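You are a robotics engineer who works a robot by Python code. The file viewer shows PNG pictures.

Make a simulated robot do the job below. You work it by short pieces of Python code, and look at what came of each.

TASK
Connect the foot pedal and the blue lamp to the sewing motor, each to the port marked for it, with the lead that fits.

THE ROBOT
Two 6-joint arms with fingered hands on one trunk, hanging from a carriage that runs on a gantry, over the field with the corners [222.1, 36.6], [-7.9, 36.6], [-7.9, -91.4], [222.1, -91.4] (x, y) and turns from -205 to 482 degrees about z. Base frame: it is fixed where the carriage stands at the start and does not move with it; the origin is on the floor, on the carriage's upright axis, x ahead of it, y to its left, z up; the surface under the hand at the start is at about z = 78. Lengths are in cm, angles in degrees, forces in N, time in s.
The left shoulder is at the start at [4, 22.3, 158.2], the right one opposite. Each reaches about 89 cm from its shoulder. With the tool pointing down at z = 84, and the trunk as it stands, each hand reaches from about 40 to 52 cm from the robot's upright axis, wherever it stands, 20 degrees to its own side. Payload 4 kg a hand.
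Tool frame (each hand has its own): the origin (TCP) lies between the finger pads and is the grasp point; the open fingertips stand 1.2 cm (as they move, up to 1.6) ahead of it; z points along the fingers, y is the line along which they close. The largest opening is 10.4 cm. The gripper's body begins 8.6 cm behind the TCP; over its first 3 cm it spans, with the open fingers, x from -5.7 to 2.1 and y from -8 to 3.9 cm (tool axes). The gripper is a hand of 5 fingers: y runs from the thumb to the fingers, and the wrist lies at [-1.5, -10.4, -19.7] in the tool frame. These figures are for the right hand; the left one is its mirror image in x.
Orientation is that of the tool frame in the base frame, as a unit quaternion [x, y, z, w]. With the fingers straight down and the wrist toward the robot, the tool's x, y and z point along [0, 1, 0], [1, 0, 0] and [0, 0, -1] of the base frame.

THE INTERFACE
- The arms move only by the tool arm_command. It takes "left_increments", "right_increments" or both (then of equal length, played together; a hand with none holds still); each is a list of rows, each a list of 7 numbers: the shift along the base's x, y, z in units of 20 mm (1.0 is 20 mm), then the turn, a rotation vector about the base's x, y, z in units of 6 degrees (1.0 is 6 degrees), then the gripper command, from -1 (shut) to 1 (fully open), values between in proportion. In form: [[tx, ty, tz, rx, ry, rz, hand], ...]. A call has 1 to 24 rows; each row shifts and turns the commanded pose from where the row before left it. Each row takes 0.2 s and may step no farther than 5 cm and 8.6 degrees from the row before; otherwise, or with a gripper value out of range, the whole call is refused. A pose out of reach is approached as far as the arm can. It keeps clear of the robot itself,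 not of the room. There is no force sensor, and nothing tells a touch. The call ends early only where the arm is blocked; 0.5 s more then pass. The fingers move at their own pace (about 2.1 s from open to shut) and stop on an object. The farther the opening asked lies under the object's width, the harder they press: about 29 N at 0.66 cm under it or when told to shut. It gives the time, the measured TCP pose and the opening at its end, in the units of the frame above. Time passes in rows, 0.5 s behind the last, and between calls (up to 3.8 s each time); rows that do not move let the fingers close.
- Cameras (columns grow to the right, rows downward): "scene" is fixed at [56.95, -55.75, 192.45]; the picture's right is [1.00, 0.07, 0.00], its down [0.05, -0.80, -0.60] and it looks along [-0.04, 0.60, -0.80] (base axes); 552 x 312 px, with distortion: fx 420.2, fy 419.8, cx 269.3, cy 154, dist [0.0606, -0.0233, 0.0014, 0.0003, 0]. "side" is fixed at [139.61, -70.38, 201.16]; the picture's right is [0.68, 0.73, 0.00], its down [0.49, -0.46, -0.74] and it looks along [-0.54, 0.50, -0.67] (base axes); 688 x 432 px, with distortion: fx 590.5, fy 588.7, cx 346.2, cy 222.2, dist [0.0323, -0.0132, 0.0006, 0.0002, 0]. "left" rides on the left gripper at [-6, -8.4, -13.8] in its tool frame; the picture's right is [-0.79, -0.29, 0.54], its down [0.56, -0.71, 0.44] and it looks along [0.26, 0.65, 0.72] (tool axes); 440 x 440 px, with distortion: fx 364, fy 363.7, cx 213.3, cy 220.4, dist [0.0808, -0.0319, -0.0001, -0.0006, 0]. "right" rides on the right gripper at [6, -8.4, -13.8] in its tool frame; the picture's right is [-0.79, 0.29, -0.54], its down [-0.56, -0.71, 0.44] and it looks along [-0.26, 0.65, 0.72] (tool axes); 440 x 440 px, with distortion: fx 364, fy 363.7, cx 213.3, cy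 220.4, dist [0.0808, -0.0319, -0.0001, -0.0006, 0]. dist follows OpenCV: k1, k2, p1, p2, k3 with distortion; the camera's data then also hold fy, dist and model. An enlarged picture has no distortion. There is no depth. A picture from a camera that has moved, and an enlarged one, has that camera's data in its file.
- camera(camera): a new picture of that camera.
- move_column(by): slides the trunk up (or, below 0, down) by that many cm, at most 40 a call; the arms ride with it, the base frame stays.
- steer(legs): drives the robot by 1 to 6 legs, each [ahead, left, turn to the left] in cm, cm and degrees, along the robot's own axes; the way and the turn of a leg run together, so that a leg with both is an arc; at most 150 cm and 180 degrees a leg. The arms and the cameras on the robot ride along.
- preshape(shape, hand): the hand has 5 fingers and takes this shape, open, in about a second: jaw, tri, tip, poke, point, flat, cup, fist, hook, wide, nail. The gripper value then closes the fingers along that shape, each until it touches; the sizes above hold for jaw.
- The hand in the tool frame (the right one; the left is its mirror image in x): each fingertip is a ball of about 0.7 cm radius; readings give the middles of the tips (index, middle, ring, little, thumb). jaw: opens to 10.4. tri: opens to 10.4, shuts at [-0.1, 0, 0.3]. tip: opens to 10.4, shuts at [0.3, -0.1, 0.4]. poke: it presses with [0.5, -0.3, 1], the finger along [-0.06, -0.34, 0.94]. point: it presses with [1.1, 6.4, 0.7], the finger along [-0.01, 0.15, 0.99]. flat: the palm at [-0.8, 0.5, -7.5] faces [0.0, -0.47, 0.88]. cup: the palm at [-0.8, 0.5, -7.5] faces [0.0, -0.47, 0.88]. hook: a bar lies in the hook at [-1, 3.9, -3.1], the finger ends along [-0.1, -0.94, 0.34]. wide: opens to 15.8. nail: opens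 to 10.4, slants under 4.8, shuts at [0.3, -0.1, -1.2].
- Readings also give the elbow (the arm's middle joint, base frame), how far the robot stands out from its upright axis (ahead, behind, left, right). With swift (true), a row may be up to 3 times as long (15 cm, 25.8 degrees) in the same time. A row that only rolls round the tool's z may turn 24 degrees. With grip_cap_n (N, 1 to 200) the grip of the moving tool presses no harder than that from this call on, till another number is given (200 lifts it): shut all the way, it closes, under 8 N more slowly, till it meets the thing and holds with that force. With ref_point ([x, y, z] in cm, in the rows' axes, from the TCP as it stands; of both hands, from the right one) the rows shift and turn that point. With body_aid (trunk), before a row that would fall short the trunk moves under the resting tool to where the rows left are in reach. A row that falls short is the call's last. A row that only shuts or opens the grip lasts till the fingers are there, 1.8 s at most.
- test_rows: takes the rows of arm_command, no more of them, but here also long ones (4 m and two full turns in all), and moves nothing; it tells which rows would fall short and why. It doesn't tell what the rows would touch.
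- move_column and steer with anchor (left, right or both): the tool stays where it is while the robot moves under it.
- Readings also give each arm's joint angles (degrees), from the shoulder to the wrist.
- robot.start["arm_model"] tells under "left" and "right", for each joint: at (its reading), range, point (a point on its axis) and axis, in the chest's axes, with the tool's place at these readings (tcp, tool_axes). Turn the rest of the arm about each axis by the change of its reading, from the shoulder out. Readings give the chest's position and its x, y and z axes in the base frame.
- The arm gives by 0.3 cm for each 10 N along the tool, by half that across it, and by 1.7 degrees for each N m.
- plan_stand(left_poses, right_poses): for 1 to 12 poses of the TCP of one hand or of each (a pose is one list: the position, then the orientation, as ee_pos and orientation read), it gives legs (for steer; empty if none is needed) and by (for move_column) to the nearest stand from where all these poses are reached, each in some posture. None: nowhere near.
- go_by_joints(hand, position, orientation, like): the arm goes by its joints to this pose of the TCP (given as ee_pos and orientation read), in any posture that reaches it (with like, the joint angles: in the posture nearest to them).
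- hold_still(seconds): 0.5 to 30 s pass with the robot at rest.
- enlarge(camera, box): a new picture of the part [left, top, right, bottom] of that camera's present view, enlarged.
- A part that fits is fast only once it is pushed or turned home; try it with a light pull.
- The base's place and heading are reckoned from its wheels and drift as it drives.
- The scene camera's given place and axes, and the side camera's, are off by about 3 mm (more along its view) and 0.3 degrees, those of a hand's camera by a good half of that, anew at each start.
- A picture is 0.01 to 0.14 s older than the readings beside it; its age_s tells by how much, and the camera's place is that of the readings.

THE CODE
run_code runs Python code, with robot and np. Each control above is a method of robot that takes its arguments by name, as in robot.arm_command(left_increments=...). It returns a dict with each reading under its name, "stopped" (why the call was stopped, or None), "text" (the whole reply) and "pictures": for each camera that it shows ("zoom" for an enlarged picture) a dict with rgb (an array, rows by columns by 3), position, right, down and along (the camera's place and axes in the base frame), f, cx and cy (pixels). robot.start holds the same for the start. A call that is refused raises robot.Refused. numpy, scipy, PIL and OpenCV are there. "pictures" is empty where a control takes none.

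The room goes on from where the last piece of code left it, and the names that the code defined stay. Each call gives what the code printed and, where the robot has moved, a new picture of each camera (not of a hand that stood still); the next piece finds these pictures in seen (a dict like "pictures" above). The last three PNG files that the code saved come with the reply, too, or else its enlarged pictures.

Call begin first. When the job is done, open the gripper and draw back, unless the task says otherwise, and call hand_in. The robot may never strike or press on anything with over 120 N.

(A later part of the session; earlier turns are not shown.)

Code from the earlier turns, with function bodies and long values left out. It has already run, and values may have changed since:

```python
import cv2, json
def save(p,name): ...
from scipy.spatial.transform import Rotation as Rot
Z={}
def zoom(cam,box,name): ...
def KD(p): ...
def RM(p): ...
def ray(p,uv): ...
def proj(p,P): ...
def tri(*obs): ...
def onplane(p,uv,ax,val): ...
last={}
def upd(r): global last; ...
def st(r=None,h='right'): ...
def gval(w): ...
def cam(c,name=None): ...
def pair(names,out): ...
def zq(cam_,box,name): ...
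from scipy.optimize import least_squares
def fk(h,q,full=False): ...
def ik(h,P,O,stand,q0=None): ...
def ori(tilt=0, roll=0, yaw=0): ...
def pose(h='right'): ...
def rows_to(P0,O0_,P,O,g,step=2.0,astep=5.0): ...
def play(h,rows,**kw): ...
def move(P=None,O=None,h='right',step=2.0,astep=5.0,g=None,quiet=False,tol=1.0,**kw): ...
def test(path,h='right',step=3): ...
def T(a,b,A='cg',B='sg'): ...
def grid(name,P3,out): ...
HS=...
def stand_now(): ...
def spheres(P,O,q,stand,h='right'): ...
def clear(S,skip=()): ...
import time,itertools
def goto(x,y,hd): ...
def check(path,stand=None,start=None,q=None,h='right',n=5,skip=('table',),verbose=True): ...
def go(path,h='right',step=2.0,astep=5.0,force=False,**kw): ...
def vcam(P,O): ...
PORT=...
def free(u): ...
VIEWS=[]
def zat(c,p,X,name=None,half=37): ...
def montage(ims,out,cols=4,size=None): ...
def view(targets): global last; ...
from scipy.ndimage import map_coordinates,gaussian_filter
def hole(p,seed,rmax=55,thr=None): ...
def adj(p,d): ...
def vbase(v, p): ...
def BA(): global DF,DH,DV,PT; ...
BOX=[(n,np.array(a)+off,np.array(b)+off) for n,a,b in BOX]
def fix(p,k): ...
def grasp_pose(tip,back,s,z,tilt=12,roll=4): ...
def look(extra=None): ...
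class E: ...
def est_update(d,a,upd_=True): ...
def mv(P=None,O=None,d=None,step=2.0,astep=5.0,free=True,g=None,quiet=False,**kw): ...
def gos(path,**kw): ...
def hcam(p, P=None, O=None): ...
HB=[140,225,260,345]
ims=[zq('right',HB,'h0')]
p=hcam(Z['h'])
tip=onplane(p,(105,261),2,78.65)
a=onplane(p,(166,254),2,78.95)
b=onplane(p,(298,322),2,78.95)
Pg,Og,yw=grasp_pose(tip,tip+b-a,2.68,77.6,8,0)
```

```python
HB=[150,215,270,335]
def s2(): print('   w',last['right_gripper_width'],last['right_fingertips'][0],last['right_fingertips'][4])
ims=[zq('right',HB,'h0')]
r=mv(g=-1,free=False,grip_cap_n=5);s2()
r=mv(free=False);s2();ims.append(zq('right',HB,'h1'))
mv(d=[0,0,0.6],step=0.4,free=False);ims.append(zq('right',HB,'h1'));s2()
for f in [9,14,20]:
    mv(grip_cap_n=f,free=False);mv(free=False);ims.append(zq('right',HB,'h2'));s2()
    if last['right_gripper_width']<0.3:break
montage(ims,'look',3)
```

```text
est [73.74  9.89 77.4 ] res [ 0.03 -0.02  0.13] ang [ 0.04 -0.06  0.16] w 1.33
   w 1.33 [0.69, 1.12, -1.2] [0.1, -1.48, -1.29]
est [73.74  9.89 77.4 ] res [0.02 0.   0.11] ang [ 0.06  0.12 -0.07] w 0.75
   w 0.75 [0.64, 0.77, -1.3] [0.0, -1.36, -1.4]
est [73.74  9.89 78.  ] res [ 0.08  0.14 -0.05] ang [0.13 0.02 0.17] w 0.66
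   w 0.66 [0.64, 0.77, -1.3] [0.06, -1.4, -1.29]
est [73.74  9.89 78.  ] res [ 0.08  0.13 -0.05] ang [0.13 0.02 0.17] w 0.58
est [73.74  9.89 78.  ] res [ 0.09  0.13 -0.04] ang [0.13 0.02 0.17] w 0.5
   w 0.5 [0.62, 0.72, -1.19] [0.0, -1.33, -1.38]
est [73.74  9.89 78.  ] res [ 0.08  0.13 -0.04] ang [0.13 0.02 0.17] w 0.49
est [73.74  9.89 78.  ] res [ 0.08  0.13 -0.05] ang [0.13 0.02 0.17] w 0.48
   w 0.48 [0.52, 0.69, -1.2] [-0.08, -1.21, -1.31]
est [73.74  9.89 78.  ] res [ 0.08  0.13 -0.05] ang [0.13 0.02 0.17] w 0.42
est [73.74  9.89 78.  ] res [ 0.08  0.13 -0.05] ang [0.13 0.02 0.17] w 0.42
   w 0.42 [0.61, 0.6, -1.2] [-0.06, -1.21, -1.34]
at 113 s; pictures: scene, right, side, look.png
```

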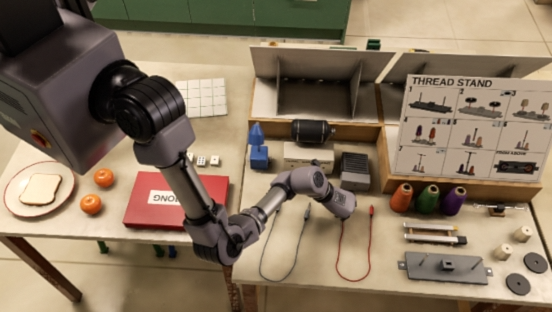

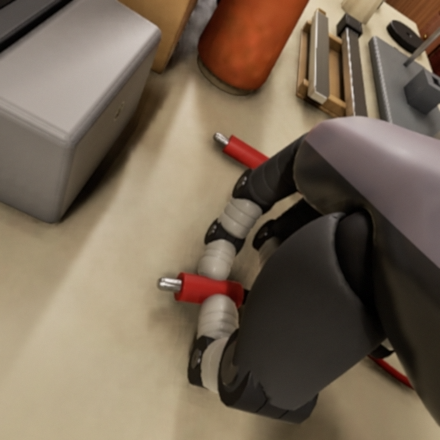

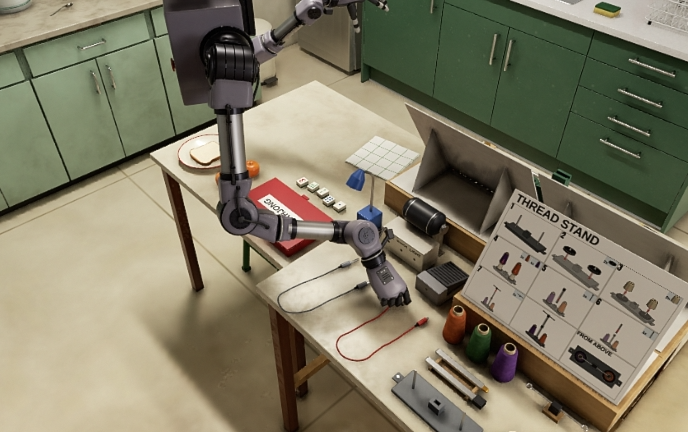

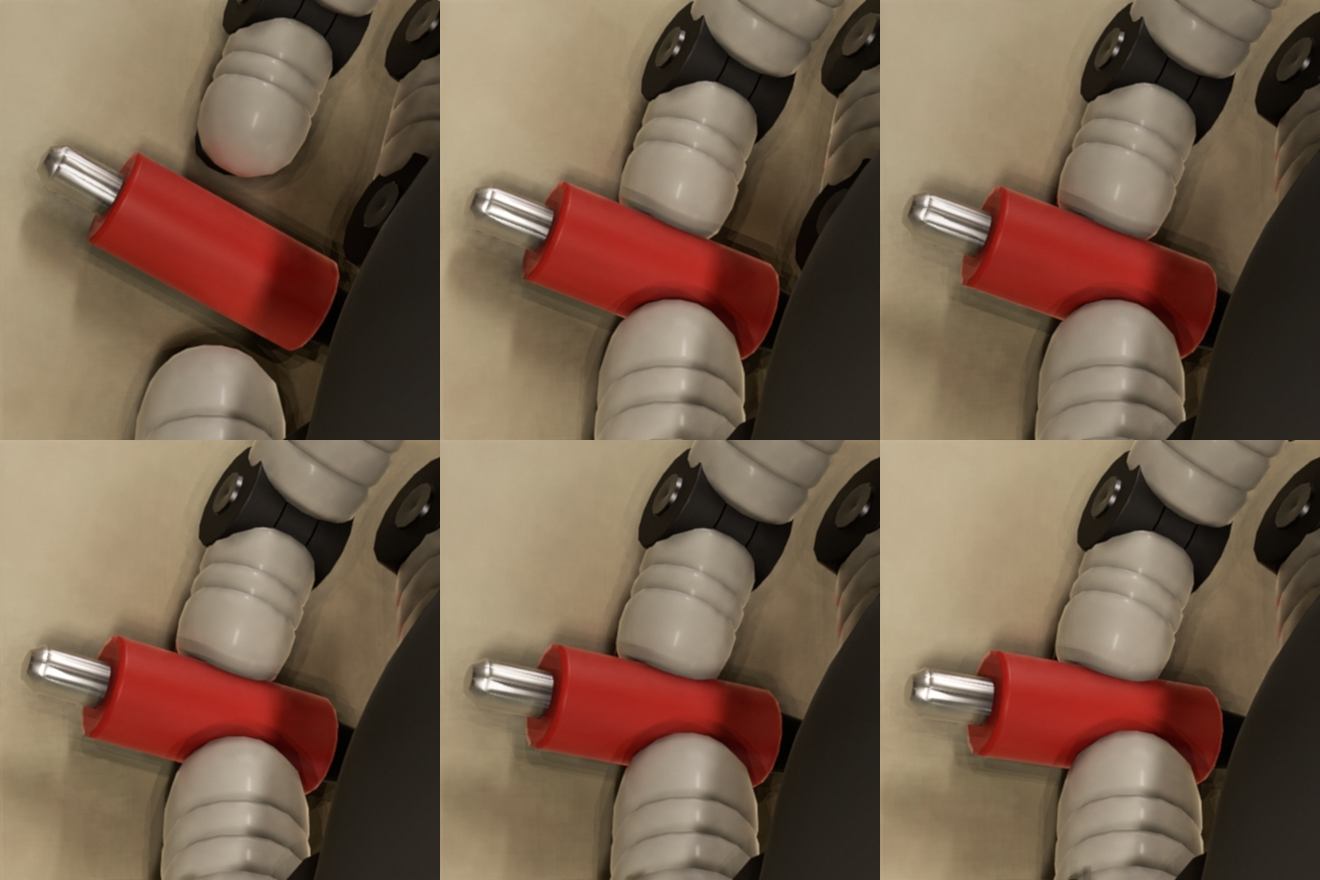

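```python
DIM={'r':dict(R=0.585,L=2.8,r=0.275,l=0.95,c=0.13),'g':dict(R=0.70,L=2.8,r=0.3175,l=3.0,c=0.15)}
TH=np.linspace(0,2*np.pi,48,endpoint=False)
def parts(F,a,D):
    a=a/np.linalg.norm(a);u=np.cross(a,[0.3,0.2,0.9]);u/=np.linalg.norm(u);v=np.cross(a,u);C=np.outer(np.cos(TH),u)+np.outer(np.sin(TH),v)
    R,L,r,l,c=D['R'],D['L'],D['r'],D['l'],D['c'];e=0.09
    body=[(0,R-e),(-0.3*e,R-0.3*e),(-e,R),(-L+e,R),(-L+0.3*e,R-0.3*e),(-L,R-e)];pin=[(0,r),(l-c,r),(l,r-c)]
    return [np.vstack([F+a*s+C*q for s,q in pr]) for pr in (body,pin)]
def fproj(p,X):
    if 'dist' in p: return proj(p,X)
    c=(X-p['position'])@np.array([p['right'],p['down'],p['along']]).T
    return c[:,:2]/c[:,2:]*p['f']+[p['cx'],p['cy']]
from scipy.spatial import ConvexHull
def hulls(p,F,a,D): return [ConvexHull(fproj(p,X)) for X in parts(F,a,D)]
def sdist(h,pts): return (pts@h.equations[:,:2].T+h.equations[:,2]).max(1)
def edges(p,F,a,D,rng_,excl=()):
    im=gaussian_filter(np.asarray(p['rgb'],float),(0.8,0.8,0));H=hulls(p,F,a,D);out=[]
    for k,h in enumerate(H):
        V=h.points[h.vertices];V=np.vstack([V,V[:1]]);s=np.r_[0,np.cumsum(np.linalg.norm(np.diff(V,axis=0),axis=1))];t=np.arange(0,s[-1],4.0)
        Q=np.c_[np.interp(t,s,V[:,0]),np.interp(t,s,V[:,1])];N=h.equations[np.argmax(Q@h.equations[:,:2].T+h.equations[:,2],1),:2]
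        keep=(sdist(H[1-k],Q)>4)&(Q[:,0]>8)&(Q[:,1]>8)&(Q[:,0]<im.shape[1]-8)&(Q[:,1]<im.shape[0]-8)
        for cx,cy,cr in excl: keep&=np.linalg.norm(Q-[cx,cy],axis=1)>cr
        r=np.arange(-rng_,rng_+.01,0.25);pts=[]
        for q,n in zip(Q[keep],N[keep]):
            xy=q+np.outer(r,n);v=np.stack([map_coordinates(im[...,c],[xy[:,1],xy[:,0]],order=1,mode='nearest') for c in range(3)],1)
            v=np.c_[v.mean(1),2*(v[:,0]-v[:,1]),3*(v[:,1]-v[:,2])]
            g=np.linalg.norm(v[4:]-v[:-4],axis=1);j=np.argmax(g)
            if g[j]>4 and 0<j<len(g)-1: pts.append(xy[j+2])
        out.append(np.array(pts).reshape(-1,2))
    return out
def fitplug(ps,F,a,kind,free_dims=(),rngs=(9,6,4,3),excl=None,prior=None,wts=None,pinw=0.5):
    D=dict(DIM[kind]);F=np.array(F,float);a=np.array(a,float)/np.linalg.norm(a);excl=excl or [()]*len(ps);wts=wts or [1]*len(ps)
    for rg in rngs:
        Es=[edges(p,F,a,D,rg,e) for p,e in zip(ps,excl)]
        u=np.cross(a,[0.3,0.2,0.9]);u/=np.linalg.norm(u);v=np.cross(a,u)
        def un(x):
            D2=dict(D);[D2.__setitem__(k,D[k]+x[5+i]) for i,k in enumerate(free_dims)]
            a2=a+u*x[3]+v*x[4];return F+x[:3],a2/np.linalg.norm(a2),D2
        def f(x):
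            F2,a2,D2=un(x);r=[]
            for p,e,w in zip(ps,Es,wts):
                H=hulls(p,F2,a2,D2);r+=[sdist(h,q)*w*ww for h,q,ww in zip(H,e,(1,pinw)) if len(q)]
            r.append(x[:5]*[.5,.5,.5,1,1])
            if prior: r.append(prior(F2,a2))
            return np.concatenate(r)
        s=least_squares(f,np.zeros(5+len(free_dims)),loss='cauchy',f_scale=max(0.6,rg/5),diff_step=None,x_scale=0.1,max_nfev=40);F,a,D=un(s.x)
    ims=[]
    for p,e in zip(ps,Es):
        im=np.ascontiguousarray(np.asarray(p['rgb']).astype(np.uint8)).copy()
        for h in hulls(p,F,a,D): cv2.polylines(im,[(h.points[h.vertices]*16).astype(np.int32)],True,(0,255,0),1,cv2.LINE_AA,4)
        ims.append(im)
    print('F',F,'a',np.round(a,3),'tip',F+a*D['l'],'med',np.median(np.abs(s.fun)).round(2),{k:round(D[k],3) for k in free_dims})
    return F,a,ims
def vz(i,n): return adj(vbase(VIEWS[i],VIEWS[i]['z'][n]),DH+DV[i])
a0=PT['r1tip']-PT['r1cone'];a0/=np.linalg.norm(a0)
F,a,ims=fitplug([vz(2,'r1'),vz(7,'r1'),fix(Z['sr'],'side'),fix(Z['cr'],'scene')],PT['r1tip']-a0*0.95,a0,'r',('R','L','r','l'))
a0=PT['g1tip']-PT['g1rear'];a0/=np.linalg.norm(a0)
F2,a2,ims2=fitplug([vz(1,'g1'),vz(5,'g1'),fix(Z['sg'],'side'),fix(Z['cg'],'scene')],PT['g1front'],a0,'g',('R','L','r','l'))
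montage(ims[:3]+ims2[:3],'fit',3)
```

```text
F [74.52 11.96 78.66] a [0.12 0.99 0.  ] tip [74.63 12.83 78.66] med 0.25 {'R': np.float64(0.592), 'L': np.float64(2.835), 'r': np.float64(0.266), 'l': np.float64(0.877)}
F [55.21 10.28 78.86] a [ 0.23  0.97 -0.  ] tip [55.89 13.13 78.86] med 0.27 {'R': np.float64(0.697), 'L': np.float64(2.824), 'r': np.float64(0.315), 'l': np.float64(2.927)}
at 113 s; pictures: none, as the robot has not moved
```

```python
DIM['r'].update(R=0.592,L=2.83,r=0.268,l=0.92);DIM['g'].update(R=0.70,L=2.82,r=0.317,l=2.96)
def toolcam(p): return hcam(p,np.zeros(3),np.eye(3))
def tool_side(p,k='side',P=None,O=None):
    P=E.P if P is None else P;O=E.O if O is None else O;q=fix(p,k)
    return dict(q,position=O.T@(q['position']-P),right=O.T@q['right'],down=O.T@q['down'],along=O.T@q['along'])
p=toolcam(Z['h2']);Fi=onplane(p,(108,255),2,-1.05);Ri=onplane(p,(325,290),2,-1.35);print(Fi,Ri)
Ft,at,ims=fitplug([p],Fi,Fi-Ri,'r')
mv(d=[0,0,1],step=0.8);mv(d=[-1,0,2.5],O=ori(8,20,-25),step=1,astep=3)
upd(robot.hold_still(seconds=2));zq('right',HB,'h');s2()
Ft,at,ims2=fitplug([toolcam(Z['h'])],Ft,at,'r')
zat('side',fix(cam('side'),'side'),E.P+E.O@Ft,'s',30)
montage(ims+ims2+[Z['s']],'look',3)
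```

```text
[ 1.79 -0.89 -1.05] [-0.83  0.12 -1.35]
F [ 1.77 -0.94 -0.96] a [ 0.93 -0.36  0.1 ] tip [ 2.63 -1.27 -0.87] med 0.26 {}
est [73.75  9.91 78.98] res [ 0.01  0.06 -0.05] ang [0.13 0.02 0.17] w 0.42
est [72.76  9.96 81.52] res [0.02 0.07 0.06] ang [ 0.03 -0.   -0.09] w 0.42
   w 0.42 [0.6, 0.69, -1.25] [-0.08, -1.24, -1.34]
F [ 1.82 -0.85 -0.87] a [ 0.94 -0.32  0.1 ] tip [ 2.69 -1.14 -0.77] med 0.27 {}
at 118 s; pictures: scene, right, side
```

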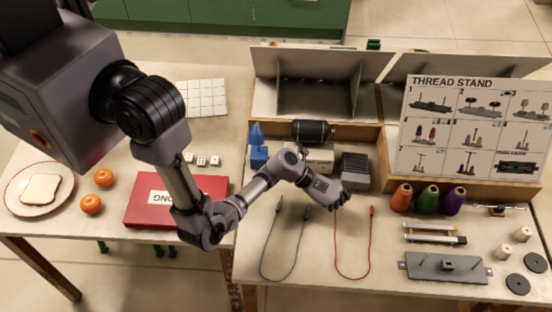

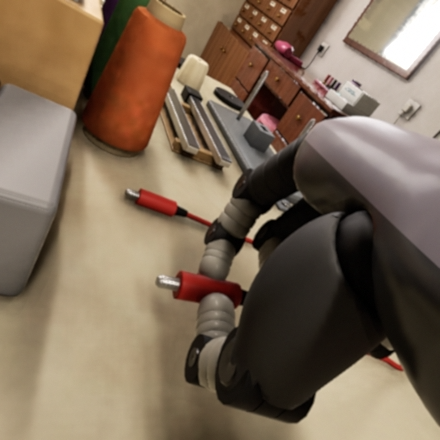

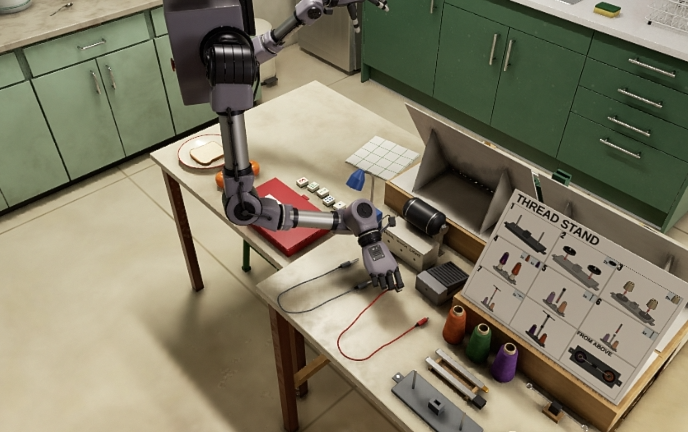

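```python
import os
print(clear(spheres(E.P,E.O,last['right_joint angles'],stand_now())))
print(os.getcwd(),[ (f,os.path.getmtime(f)-time.time()) for f in ('look.png','fit.png') if os.path.exists(f)])
montage(ims+ims2+[Z['s']],'look2',3)
```

```text
{'lamp': (3.5, 1), 'motor': (4.5, 0), 'table': (4.6, 13)}
/workdir/runs/start0 [('look.png', -16.931602239608765), ('fit.png', -50.90362191200256)]
at 118 s; pictures: none, as the robot has not moved
```

View /workdir/runs/start0/look2.png

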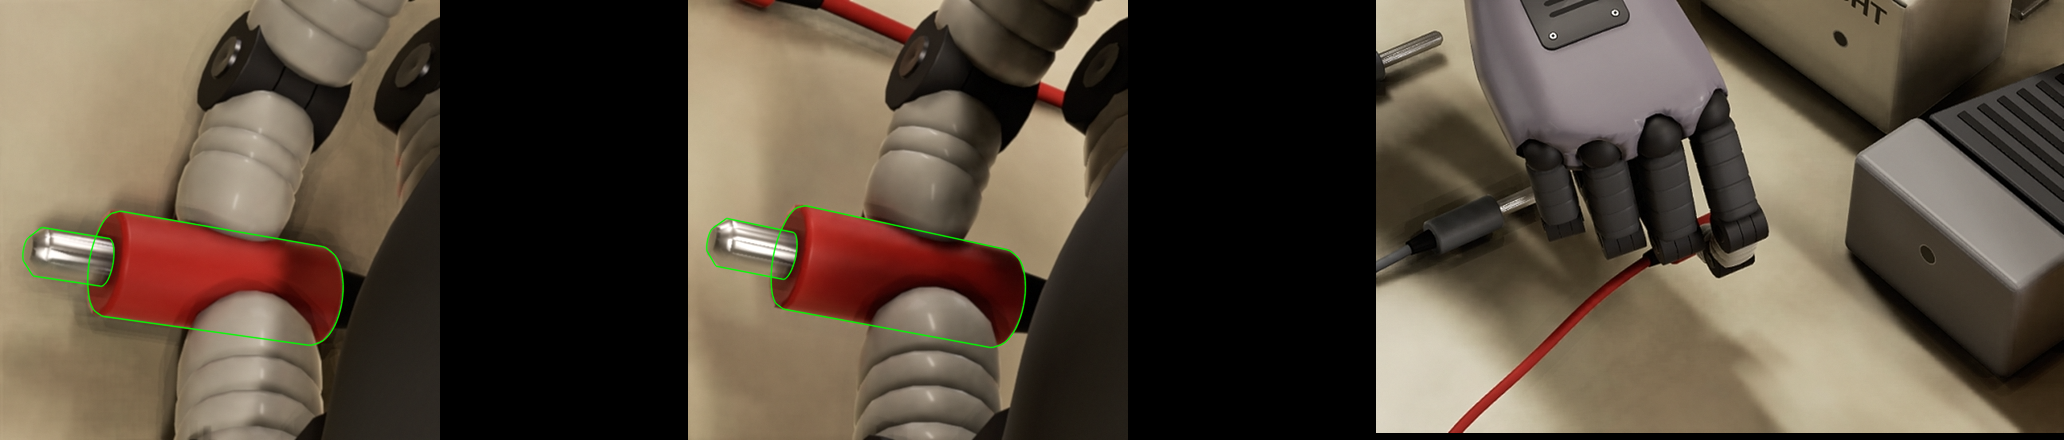

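View /workdir/runs/start0/fit.png

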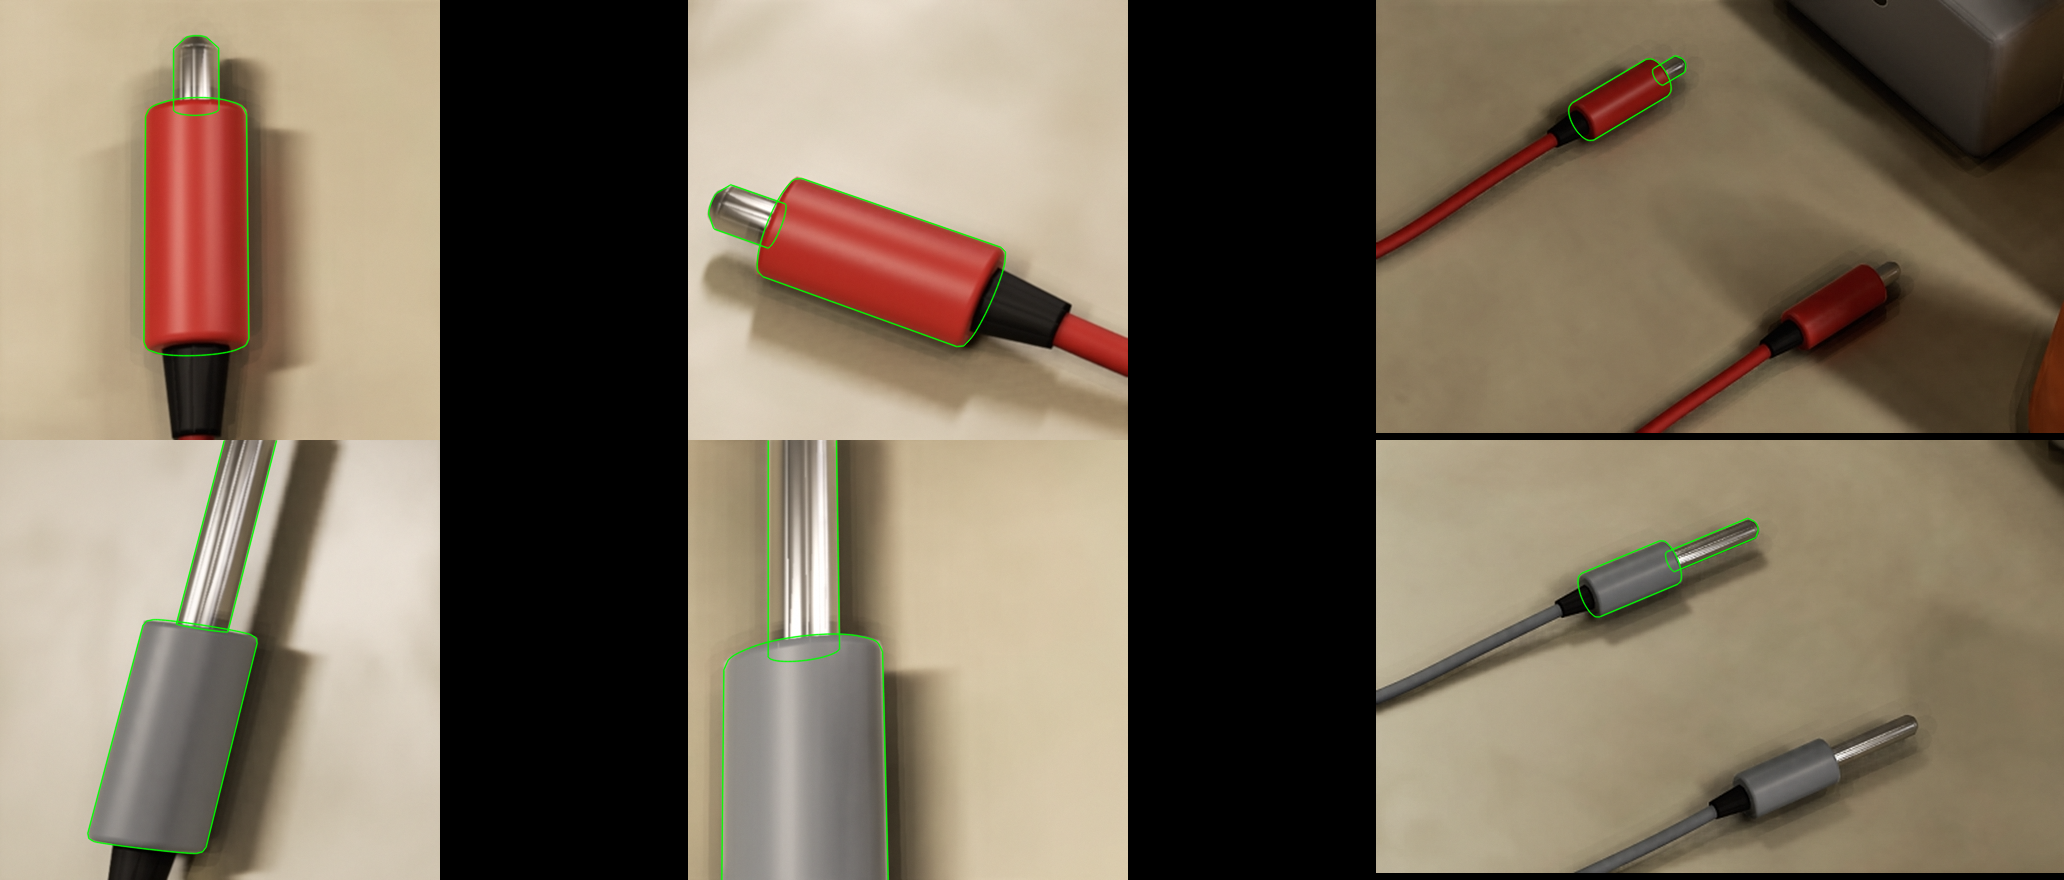

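```python
p=toolcam(seen['right'])
print('thumb IP',onplane(p,(193,362),0,0.9),'idx DIP',onplane(p,(213,228),0,1.55),'idx PIP',onplane(p,(241,181),0,1.85))
PC=np.array([0.27,-0.28,-1.29]);PB=np.array([0.31,0.95,0.04]);PB/=np.linalg.norm(PB)
def axis_in_tool(t):
    e1=np.cross(PB,[0,0,1.]);e1/=np.linalg.norm(e1);e3=np.cross(e1,PB);return np.cos(np.radians(t))*e1+np.sin(np.radians(t))*e3
def ori_plug(a,roll=0,yaw=0,pitch=0):
    a=np.array(a)/np.linalg.norm(a);b=PB-a*(PB@a);b/=np.linalg.norm(b)
    T=np.array([b,a,np.cross(b,a)])   # tool -> (x,y,z)
    return Rot.from_euler('z',yaw,degrees=True).as_matrix()@Rot.from_euler('x',pitch,degrees=True).as_matrix()@Rot.from_euler('y',-roll,degrees=True).as_matrix()@T
print(ori_plug(axis_in_tool(25)))
HS[8]=([1.1,3.2,-4.4],1.0);HS[13]=([0,-4.2,-4.8],1.4)
HS=HS[:14]
HS+= [([0,-3.4,-2.3],1.0),([0.8,2.2,-2.2],0.85)]
for t in [20,28]:
    a=axis_in_tool(t);F=PC+a*1.9
    for n,rolls in [('LIGHT',[-30,-20,-10,0]),('PEDAL',[-50,-40,-30]),('lamp',[0,10,20]),('pedal',[-20,0,15])]:
        for rl in rolls:
            O=ori_plug(a,rl);P=PORT[n]-O@F
            q,e,m=ik('right',P,O,stand_now(),[-10,20,0,100,0,-60,80]);print(t,n,rl,np.round(q),round(e,1),round(m),clear(spheres(P,O,q,stand_now())))
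```

```text
thumb IP [ 0.9  -4.07 -2.8 ] idx DIP [ 1.55  2.21 -1.6 ] idx PIP [ 1.85  3.79 -3.5 ]
[[ 0.31  0.95  0.04]
 [ 0.86 -0.3   0.42]
 [ 0.41 -0.1  -0.91]]
20 LIGHT -30 [  3.  24.   0.  86.  20. -82.  87.] 0.0 33 {'pedal': (-0.4, 8), 'mbox': (0.5, 14), 'table': (2.2, 15)}
20 LIGHT -20 [  0.  20.   0.  89.   7. -76.  89.] 0.0 39 {'pedal': (-0.2, 8), 'mbox': (0.5, 14), 'table': (2.6, 15)}
20 LIGHT -10 [ -3.  16.   0.  90.  -7. -70.  92.] 0.0 39 {'pedal': (0.2, 8), 'mbox': (0.5, 14), 'lamp': (1.6, 17)}
20 LIGHT 0 [ -5.  12.   0.  88. -21. -63.  97.] 0.0 35 {'lamp': (-0.3, 16), 'mbox': (0.5, 14), 'pedal': (0.7, 8)}
20 PEDAL -50 [  0.  22.   0.  93.  36. -94.  91.] 0.0 21 {'mbox': (0.5, 14), 'table': (1.3, 15), 'motor': (2.8, 0)}
20 PEDAL -40 [ -3.  18.   0.  98.  23. -91.  91.] 0.0 24 {'mbox': (0.5, 14), 'table': (1.7, 15), 'lamp': (2.9, 17)}
20 PEDAL -30 [ -6.  13.   0. 100.   8. -87.  91.] 0.0 28 {'lamp': (-0.2, 16), 'mbox': (0.5, 14), 'table': (2.2, 15)}
20 lamp 0 [-22. -20.   0. 100. -52. -57.  97.] 0.0 3 {'lbase': (0.5, 14), 'lamp': (2.2, 3), 'table': (3.6, 15)}
20 lamp 10 [-24. -20.   0.  95. -70. -50. 111.] 0.0 3 {'lbase': (0.6, 14), 'table': (3.1, 14), 'lamp': (3.8, 3)}
20 lamp 20 [-24. -19.   0.  88. -87. -49. 128.] 0.0 4 {'lbase': (0.6, 14), 'table': (2.5, 14), 'mahj': (3.8, 16)}
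20 pedal -20 [  2.  33.   0.  78.  22. -68.  84.] 0.0 47 {'pedal': (0.5, 14), 'table': (2.6, 15), 'shelf': (4.1, 8)}
20 pedal 0 [ -5.  27.   0.  81.  -7. -55.  97.] 0.0 50 {'pedal': (0.5, 14), 'table': (3.5, 15), 'shelf': (4.7, 8)}
20 pedal 15 [ -7.  22.   0.  76. -33. -46. 113.] 0.0 45 {'pedal': (0.5, 14), 'table': (2.7, 14), 'shelf': (5.5, 8)}
28 LIGHT -30 [ -1.  26.   0.  89.  24. -74.  93.] 0.0 41 {'pedal': (-0.3, 8), 'mbox': (0.7, 14), 'table': (2.1, 15)}
28 LIGHT -20 [ -4.  22.   0.  91.  11. -69.  95.] 0.0 45 {'pedal': (-0.1, 8), 'mbox': (0.7, 14), 'table': (2.5, 10)}
28 LIGHT -10 [ -6.  18.   0.  92.  -3. -63.  97.] 0.0 41 {'pedal': (0.2, 8), 'mbox': (0.7, 14), 'lamp': (2.5, 16)}
28 LIGHT 0 [ -8.  14.   0.  90. -19. -55. 102.] 0.0 37 {'pedal': (0.6, 8), 'mbox': (0.7, 14), 'lamp': (0.9, 16)}
28 PEDAL -50 [ -5.  24.   0.  96.  40. -86.  97.] 0.0 29 {'mbox': (0.7, 14), 'table': (1.3, 15), 'motor': (4.5, 0)}
28 PEDAL -40 [ -7.  20.   0. 101.  26. -83.  97.] 0.0 32 {'mbox': (0.7, 14), 'table': (1.7, 15), 'lamp': (3.1, 16)}
28 PEDAL -30 [-10.  15.   0. 103.  12. -79.  96.] 0.0 36 {'lamp': (0.1, 16), 'mbox': (0.7, 14), 'table': (2.1, 15)}
28 lamp 0 [-25. -18.   0. 102. -49. -49. 102.] 0.0 5 {'lbase': (0.7, 14), 'lamp': (2.8, 0), 'table': (3.2, 10)}
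28 lamp 10 [-26. -18.   0.  96. -69. -43. 118.] 0.0 5 {'lbase': (0.7, 14), 'table': (3.1, 14), 'mahj': (4.4, 4)}
28 lamp 20 [-27. -16.   0.  89. -89. -42. 137.] 0.0 7 {'lbase': (0.8, 14), 'table': (2.5, 14), 'mahj': (3.0, 16)}
28 pedal -20 [ -2.  36.   0.  80.  27. -60.  89.] 0.0 55 {'pedal': (0.7, 14), 'table': (2.4, 10), 'shelf': (4.4, 8)}
28 pedal 0 [ -8.  29.   0.  81.  -4. -47. 103.] 0.0 52 {'pedal': (0.7, 14), 'table': (3.2, 10), 'shelf': (5.0, 8)}
28 pedal 15 [-10.  24.   0.  75. -34. -37. 122.] 0.0 47 {'pedal': (0.7, 14), 'table': (2.8, 14), 'shelf': (5.7, 8)}
at 118 s; pictures: none, as the robot has not moved
```

```python
def vp(i): return adj(vbase(VIEWS[i],VIEWS[i]['pic']),DH+DV[i])
def overlay(p,segs,box=None,sc=3):
    im=np.asarray(p['rgb']).astype(np.uint8);l,t,r,b=box or (0,0,im.shape[1],im.shape[0])
    im=cv2.resize(im[t:b,l:r],None,fx=sc,fy=sc,interpolation=cv2.INTER_CUBIC)
    for A,B in segs:
        u=proj(p,np.linspace(A,B,8));u=((u-[l,t]+0.5)*sc-0.5)
        cv2.polylines(im,[(u*16).astype(np.int32)],False,(0,255,0),1,cv2.LINE_AA,4)
    return im
def boxsegs(a,b):
    c=[np.array([(a,b)[i][0],(a,b)[j][1],(a,b)[k][2]],float) for i in(0,1) for j in(0,1) for k in(0,1)]
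    return [(c[i],c[j]) for i in range(8) for j in range(i+1,8) if bin(i^j).count('1')==1]
sg=boxsegs([73.95,16.57,78.1],[82.45,20.3,84.3])+boxsegs([55.55,22.49,78.1],[71.55,29,85.8])
montage([overlay(vp(2),sg,(60,10,300,210)),overlay(vp(1),sg,(170,0,410,200)),overlay(vp(4),sg,(140,0,380,200)),overlay(vp(3),sg,(60,70,300,270))],'look',2)
```

```text
at 118 s; pictures: look.png
```

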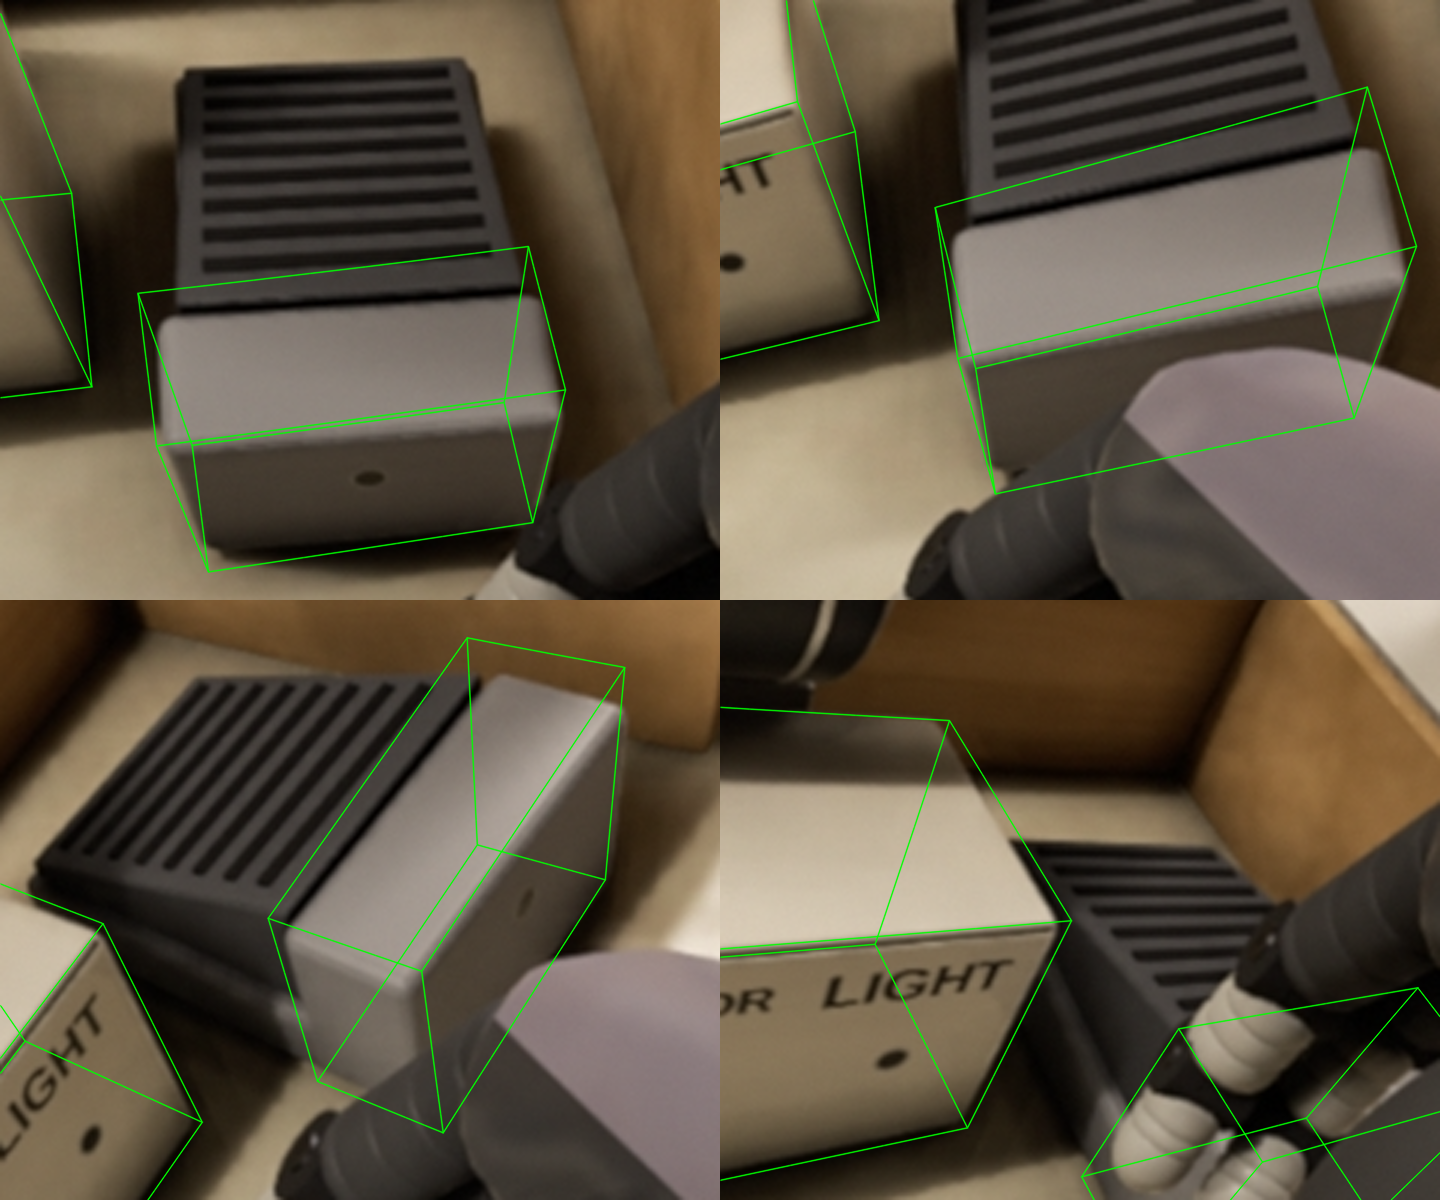

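```python
def ov2px(u,box,sc=3,o=(0,0)): return ((u[0]-o[0]+0.5)/sc-0.5+box[0],(u[1]-o[1]+0.5)/sc-0.5+box[1])
b2=(60,10,300,210);b1=(170,0,410,200);b4=(140,0,380,200)
for i,b,o,A,B,z in [(2,b2,(0,0),(175,316),(520,294),84.0),(1,b1,(720,0),(972,225),(1352,148),84.0),(4,b4,(0,600),(290,930),(482,684),84.0),(2,b2,(0,0),(204,266),(491,251),83.8),(2,b2,(0,0),(204,82),(449,73),81.5)]:
    X=onplane(vp(i),ov2px(A,b,3,o),2,z);Y=onplane(vp(i),ov2px(B,b,3,o),2,z);print(X,Y,np.degrees(np.arctan2((Y-X)[1],(Y-X)[0])))
BOX=[b for b in BOX if b[0] not in('pedal','mbox')]+[('pedal',np.array([74.25,16.5,78]),np.array([82.5,20,84.1])),('pedalP',np.array([74.7,20,78]),np.array([83,30,83.8])),('mbox',np.array([55.55,22.49,78]),np.array([71.5,29,85.75]))]
HS[14]=([0,-4.05,-2.8],1.05);HS[15]=([0.75,2.2,-1.6],0.85);HS[8]=([1.0,3.8,-3.5],0.95);HS[9]=([-1,3.6,-4.3],0.95);HS[13]=([0,-4.8,-5.3],1.4)
for t in [26,30]:
    a=axis_in_tool(t);F=PC+a*1.95
    for n,rolls in [('LIGHT',[-10,-5,0,5])]:
        for rl in rolls:
          for stand in [stand_now(),(20,-8,75,136)]:
            O=ori_plug(a,rl);P=PORT[n]-O@F
            q,e,m=ik('right',P,O,stand,[-10,20,0,100,0,-60,80]);print(t,n,rl,np.round(q),round(e,1),round(m),clear(spheres(P,O,q,stand)))
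```

```text
[74.62 19.84 84.  ] [82.09 19.31 84.  ] -4.110040551303295
[74.65 19.86 84.  ] [82.01 19.26 84.  ] -4.68622084795093
[74.05 19.86 84.  ] [81.57 19.44 84.  ] -3.175606864026068
[75.36 21.21 83.8 ] [81.73 20.7  83.8 ] -4.623352482510081
[75.89 28.91 81.5 ] [82.33 28.39 81.5 ] -4.5870470772632475
26 LIGHT -10 [ -6.  17.   0.  91.  -4. -65.  96.] 0.0 40 {'pedal': (0.5, 8), 'mbox': (0.7, 14), 'pedalP': (1.2, 8)}
26 LIGHT -10 [-11.  10.   0.  98. -16. -71. 109.] 0.0 33 {'pedal': (0.5, 8), 'mbox': (0.7, 14), 'pedalP': (1.2, 8)}
26 LIGHT -5 [ -7.  15.   0.  91. -11. -61.  98.] 0.0 38 {'pedal': (0.6, 8), 'mbox': (0.7, 14), 'lamp': (1.2, 16)}
26 LIGHT -5 [-11.   7.   0.  96. -23. -68. 111.] 0.0 30 {'pedal': (0.6, 8), 'mbox': (0.7, 14), 'pedalP': (1.3, 8)}
26 LIGHT 0 [ -8.  13.   0.  89. -19. -57. 101.] 0.0 36 {'lamp': (0.5, 16), 'mbox': (0.7, 14), 'pedal': (0.7, 8)}
26 LIGHT 0 [-11.   5.   0.  94. -31. -65. 113.] 0.0 28 {'mbox': (0.7, 14), 'pedal': (0.7, 8), 'lamp': (1.2, 16)}
26 LIGHT 5 [ -9.  12.   0.  88. -27. -53. 105.] 0.0 35 {'lamp': (0.5, 16), 'mbox': (0.7, 14), 'pedal': (0.9, 8)}
26 LIGHT 5 [-12.   4.   0.  92. -39. -63. 116.] 0.0 27 {'mbox': (0.7, 14), 'pedal': (0.9, 8), 'lamp': (1.3, 16)}
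30 LIGHT -10 [ -7.  18.   0.  92.  -2. -60.  99.] 0.0 41 {'pedal': (0.5, 8), 'mbox': (0.8, 14), 'pedalP': (1.3, 8)}
30 LIGHT -10 [-12.  10.   0.  98. -15. -67. 112.] 0.0 33 {'pedal': (0.5, 8), 'mbox': (0.8, 14), 'pedalP': (1.3, 8)}
30 LIGHT -5 [ -8.  16.   0.  91. -10. -57. 101.] 0.0 39 {'pedal': (0.6, 8), 'mbox': (0.8, 14), 'pedalP': (1.3, 8)}
30 LIGHT -5 [-13.   8.   0.  97. -23. -64. 114.] 0.0 31 {'pedal': (0.6, 8), 'mbox': (0.8, 14), 'pedalP': (1.3, 8)}
30 LIGHT 0 [ -9.  14.   0.  90. -18. -53. 104.] 0.0 37 {'pedal': (0.7, 8), 'mbox': (0.8, 14), 'lamp': (1.4, 16)}
30 LIGHT 0 [-13.   6.   0.  94. -31. -61. 116.] 0.0 29 {'pedal': (0.7, 8), 'mbox': (0.8, 14), 'pedalP': (1.5, 8)}
30 LIGHT 5 [-10.  13.   0.  88. -27. -49. 108.] 0.0 36 {'mbox': (0.8, 14), 'pedal': (0.9, 8), 'lamp': (1.5, 16)}
30 LIGHT 5 [-14.   4.   0.  92. -39. -58. 120.] 0.0 27 {'mbox': (0.8, 14), 'pedal': (0.9, 8), 'pedalP': (1.6, 8)}
at 118 s; pictures: none, as the robot has not moved
```

```python
O=ori_plug(at,0,0);P=np.array([73.5,11.5,78.72])-O@Ft;print(P)
path=[(P+[0,0,2],O),(P+[0,0,0.3],O)]
check(path);gos(path,step=1.0,astep=3)
mv(P,free=False)
mv(g=gval(2.4),free=False);mv(free=False)
mv(d=[0,0,1.5],step=0.7)
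def findplug(kind,tip0,yaw0,half=45):
    a=np.array([-np.sin(np.radians(yaw0)),np.cos(np.radians(yaw0)),0]);D=DIM[kind]
    F=np.array(tip0)-a*D['l'];p=hcam(cam('right'));z=zat('right',p,F+a*(D['l']-D['L'])/2,'h',half)
    return z
findplug('r',[73.5,12.4,78.66],0);save(Z['h'],'look.png')
```

```text
[73.75  9.6  77.67]
[73.75  9.6  79.67] q [-10.  24.   0.  88. -15. -69.  93.] e 0.0 margin 38 minq2 15 min|q6| 69 [('lamp', (4.0, 16)), ('motor', (5.2, 0)), ('pedal', (5.9, 15))]
[73.75  9.6  77.97] q [ -9.  22.   0.  84. -16. -66.  94.] e 0.0 margin 45 minq2 22 min|q6| 66 [('pedal', (6.2, 15)), ('mbox', (6.9, 0)), ('motor', (7.2, 0))]
every row is in reach
est [73.74  9.57 79.72] res [-0.01 -0.05  0.09] ang [0.11 0.06 0.17] w 0.41
est [73.74  9.61 77.98] res [-0.02  0.04  0.02] ang [ 0.08 -0.1   0.16] w 0.42
est [73.75  9.6  77.67] res [ 0.12 -0.15 -0.07] ang [-0.12 -0.03  0.09] w 0.42
est [73.75  9.6  77.67] res [ 0.12 -0.16 -0.05] ang [ 0.04 -0.05  0.09] w 2.57
est [73.75  9.6  77.67] res [ 0.12 -0.15 -0.05] ang [ 0.04 -0.05  0.09] w 2.47
est [73.78  9.58 79.16] res [ 0.08 -0.05 -0.03] ang [-0.12 -0.03  0.09] w 2.47
at 124 s; pictures: scene, right, side, look.png
```

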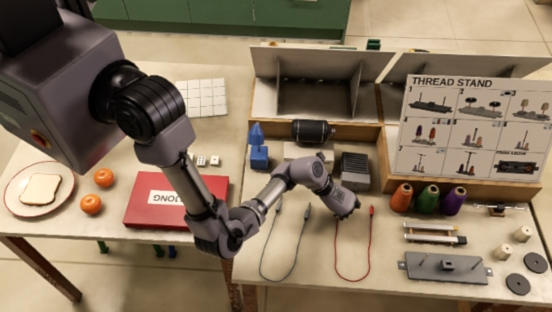

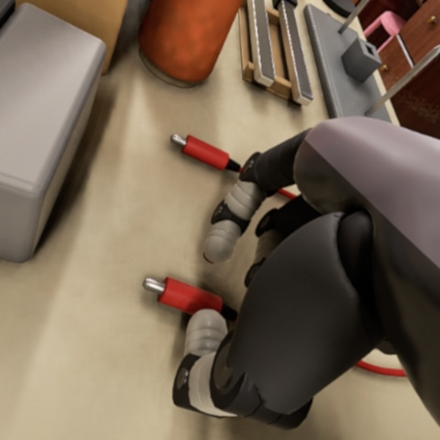

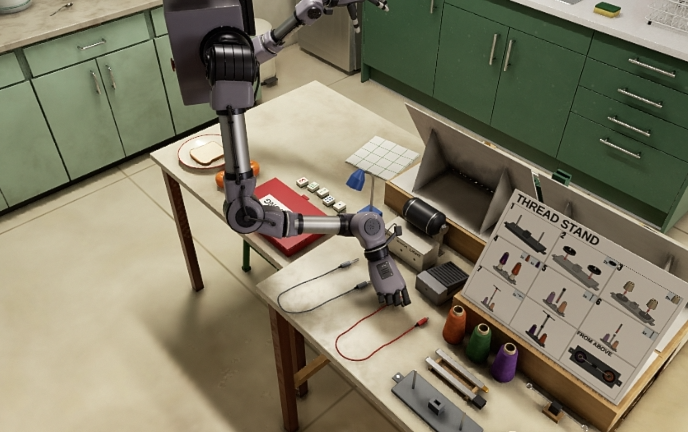

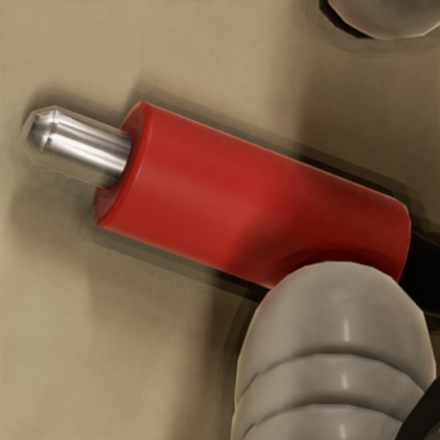

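```python
def tableplug(kind,tip_px,rear_px,name='h'):
    p=hcam(Z[name]);z=78.07+DIM[kind]['R'];T_=onplane(p,tip_px,2,z);R_=onplane(p,rear_px,2,z);a=(T_-R_)/np.linalg.norm(T_-R_)
    F=T_-a*DIM[kind]['l'];print('free fit:',end='');fitplug([p],F,a,kind)
    F,a,ims=fitplug([p],F,a,kind,prior=lambda F,a:np.array([(F[2]-z)*40,a[2]*200]))
    yaw=-np.degrees(np.arctan2(a[0],a[1]));print('yaw',yaw);return F,a,yaw,ims
Fw,aw,yw,ims=tableplug('r',(28,135),(385,262))
def nailpose(Fw,aw,yw,tilt,back):
    O=ori_plug(axis_in_tool(tilt),0,yw);C=Fw-aw*back;C[2]=78.07+0.72;return C-O@PC,O
Pg,Og=nailpose(Fw,aw,yw,26,1.9);print(Pg)
path=[(Pg+[0,0,1.8],Og),(Pg+[0,0,0.7],Og)];check(path,skip=());gos(path,step=1,astep=3)
def descend(Pg,Og,zs=(0.4,0.25,0.1,-0.05,-0.2,-0.35)):
    for z in zs:
        r=mv(Pg+[0,0,z],Og,free=False);s2()
        if r['right_ee_pos'][2]-E.P[2]>0.2:break
descend(Pg,Og)
look()
```

```text
free fit:F [73.8  11.67 78.89] a [0.14 0.99 0.06] tip [73.93 12.58 78.95] med 0.34 {}
F [73.8  11.67 78.89] a [0.14 0.99 0.06] tip [73.93 12.58 78.95] med 0.32 {}
yaw -7.906311472801982
[73.81 10.01 77.49]
[73.81 10.01 79.29] q [-18.  27.   0.  90. -12. -53. 116.] e 0.0 margin 47 minq2 24 min|q6| 53 [('table', (1.8, 15)), ('pedal', (6.3, 14)), ('lamp', (7.9, 16))]
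[73.81 10.01 78.19] q [-17.  26.   0.  87. -13. -51. 116.] e 0.0 margin 48 minq2 26 min|q6| 51 [('table', (0.7, 15)), ('pedal', (6.3, 14)), ('pedalP', (9.6, 14))]
every row is in reach
est [73.81  9.9  79.25] res [ 0.   -0.21 -0.08] ang [-0.07  0.18 -0.22] w 2.47
est [73.78 10.04 78.16] res [-0.08  0.07 -0.07] ang [-0.07  0.18 -0.22] w 2.47
est [73.81 10.01 77.89] res [ 0.1  -0.05 -0.01] ang [-0.07  0.18 -0.22] w 2.47
   w 2.47 [0.87, 1.76, -1.2] [0.13, -1.99, -1.22]
est [73.81 10.01 77.74] res [0.07 0.18 0.03] ang [-0.07  0.18 -0.22] w 2.47
   w 2.47 [0.87, 1.76, -1.2] [0.13, -1.99, -1.22]
est [73.81 10.01 77.59] res [-0.1   0.1   0.01] ang [-0.07  0.18 -0.22] w 2.47
   w 2.47 [0.87, 1.76, -1.2] [0.13, -1.99, -1.22]
est [73.81 10.01 77.44] res [0.07 0.02 0.15] ang [-0.11 -0.01 -0.1 ] w 2.47
   w 2.47 [0.87, 1.76, -1.2] [0.13, -1.99, -1.22]
est [73.81 10.01 77.29] res [0.08 0.03 0.28] ang [-0.15 -0.17 -0.14] w 2.37
   w 2.37 [0.79, 1.68, -1.2] [0.13, -1.99, -1.22]
right pos [73.87, 10.05, 77.56] q [0.829, 0.512, 0.16, -0.158] w 2.45 stopped None t 129.8
   joints [-16.6, 25.3, 0.0, 85.4, -14.0, -50.5, 115.8] tips [[0.74, 1.81, -1.19], [-0.97, -0.45, -4.72], [-2.61, -0.76, -5.62], [-4.25, -0.96, -6.14], [0.13, -1.99, -1.22]]
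at 130 s; pictures: scene, right, side, look.png
```

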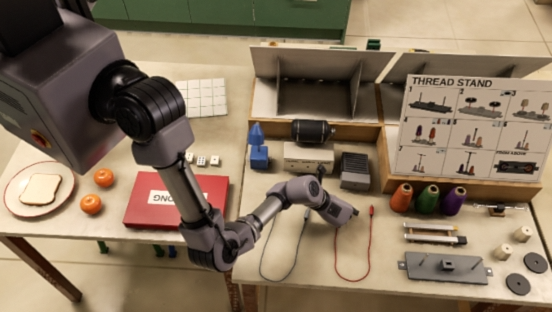

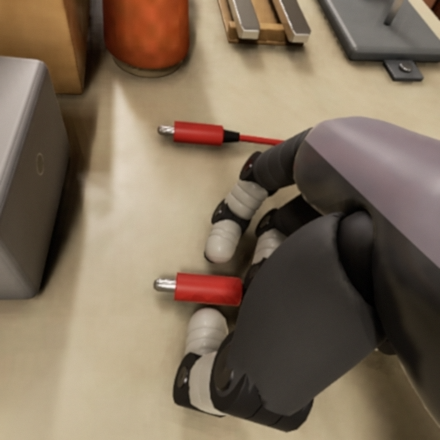

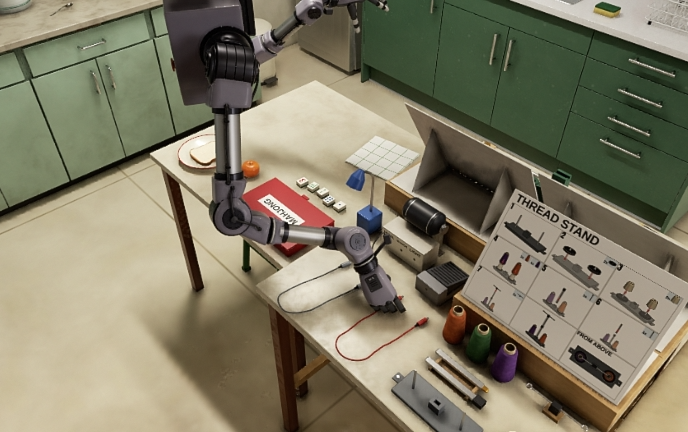

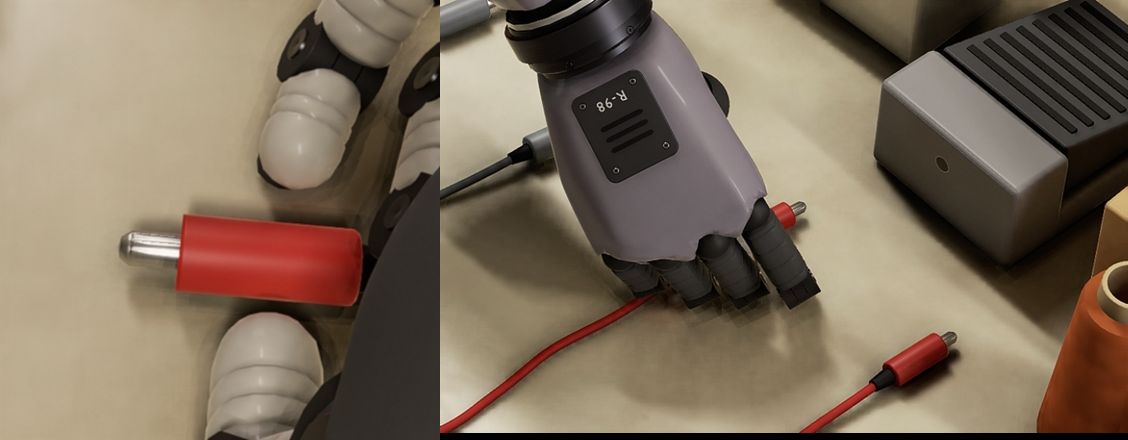

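```python
def tableplug(kind,tip_px,rear_px,name='h'):
    p=hcam(Z[name]);z=78.07+DIM[kind]['R'];T_=onplane(p,tip_px,2,z);R_=onplane(p,rear_px,2,z);a=(T_-R_)/np.linalg.norm(T_-R_)
    F=T_-a*DIM[kind]['l']
    F,a,ims=fitplug([p],F,a,kind,prior=lambda F,a:np.tile([(F[2]-z)*4,a[2]*20],200))
    yaw=-np.degrees(np.arctan2(a[0],a[1]));print('yaw',yaw);return F,a,yaw,ims
mv(d=[0,0,0.6],free=False)
mv(d=-aw*[1,1,0]*0.3)
mv([E.P[0],E.P[1],77.42],free=False)
def grab(forces=(9,14,20),lift=0.65):
    ims=[zq('right',HB,'h0')]
    r=mv(g=-1,free=False,grip_cap_n=5);s2()
    r=mv(free=False);s2();ims.append(zq('right',HB,'h1'))
    mv(d=[0,0,lift],step=0.4,free=False);ims.append(zq('right',HB,'h1'));s2()
    for f in forces:
        mv(grip_cap_n=f,free=False);mv(free=False);ims.append(zq('right',HB,'h'));s2()
        if last['right_gripper_width']<0.2:break
    montage(ims,'look',3)
grab((9,13))
```

```text
est [73.81 10.01 77.89] res [-0.14  0.13  0.  ] ang [-0.19 -0.01  0.32] w 2.5
est [73.79  9.75 77.87] res [ 0.07  0.09 -0.04] ang [-0.19 -0.01  0.32] w 2.5
est [73.79  9.75 77.42] res [0.05 0.04 0.1 ] ang [-0.06 -0.1   0.19] w 2.51
est [73.79  9.75 77.42] res [0.08 0.08 0.04] ang [-0.12 -0.01  0.21] w 0.87
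   w 0.87 [0.73, 0.78, -1.3] [0.02, -1.43, -1.38]
est [73.79  9.75 77.42] res [0.09 0.06 0.08] ang [-0.12 -0.01  0.21] w 0.68
   w 0.68 [0.66, 0.76, -1.24] [0.13, -1.42, -1.29]
est [73.79  9.75 78.07] res [-0.07  0.1  -0.  ] ang [-0.06 -0.1   0.19] w 0.67
   w 0.67 [0.66, 0.76, -1.24] [0.0, -1.43, -1.3]
est [73.79  9.75 78.07] res [-0.07  0.08 -0.01] ang [-0.12 -0.01  0.21] w 0.61
est [73.79  9.75 78.07] res [-0.07  0.08 -0.01] ang [-0.12 -0.01  0.21] w 0.59
   w 0.59 [0.65, 0.72, -1.15] [0.0, -1.43, -1.3]
est [73.79  9.75 78.07] res [-0.07  0.08 -0.01] ang [-0.12 -0.01  0.21] w 0.56
est [73.79  9.75 78.07] res [-0.07  0.08 -0.01] ang [-0.12 -0.01  0.21] w 0.58
   w 0.58 [0.65, 0.72, -1.15] [0.07, -1.38, -1.32]
at 136 s; pictures: scene, right, side, look.png
```

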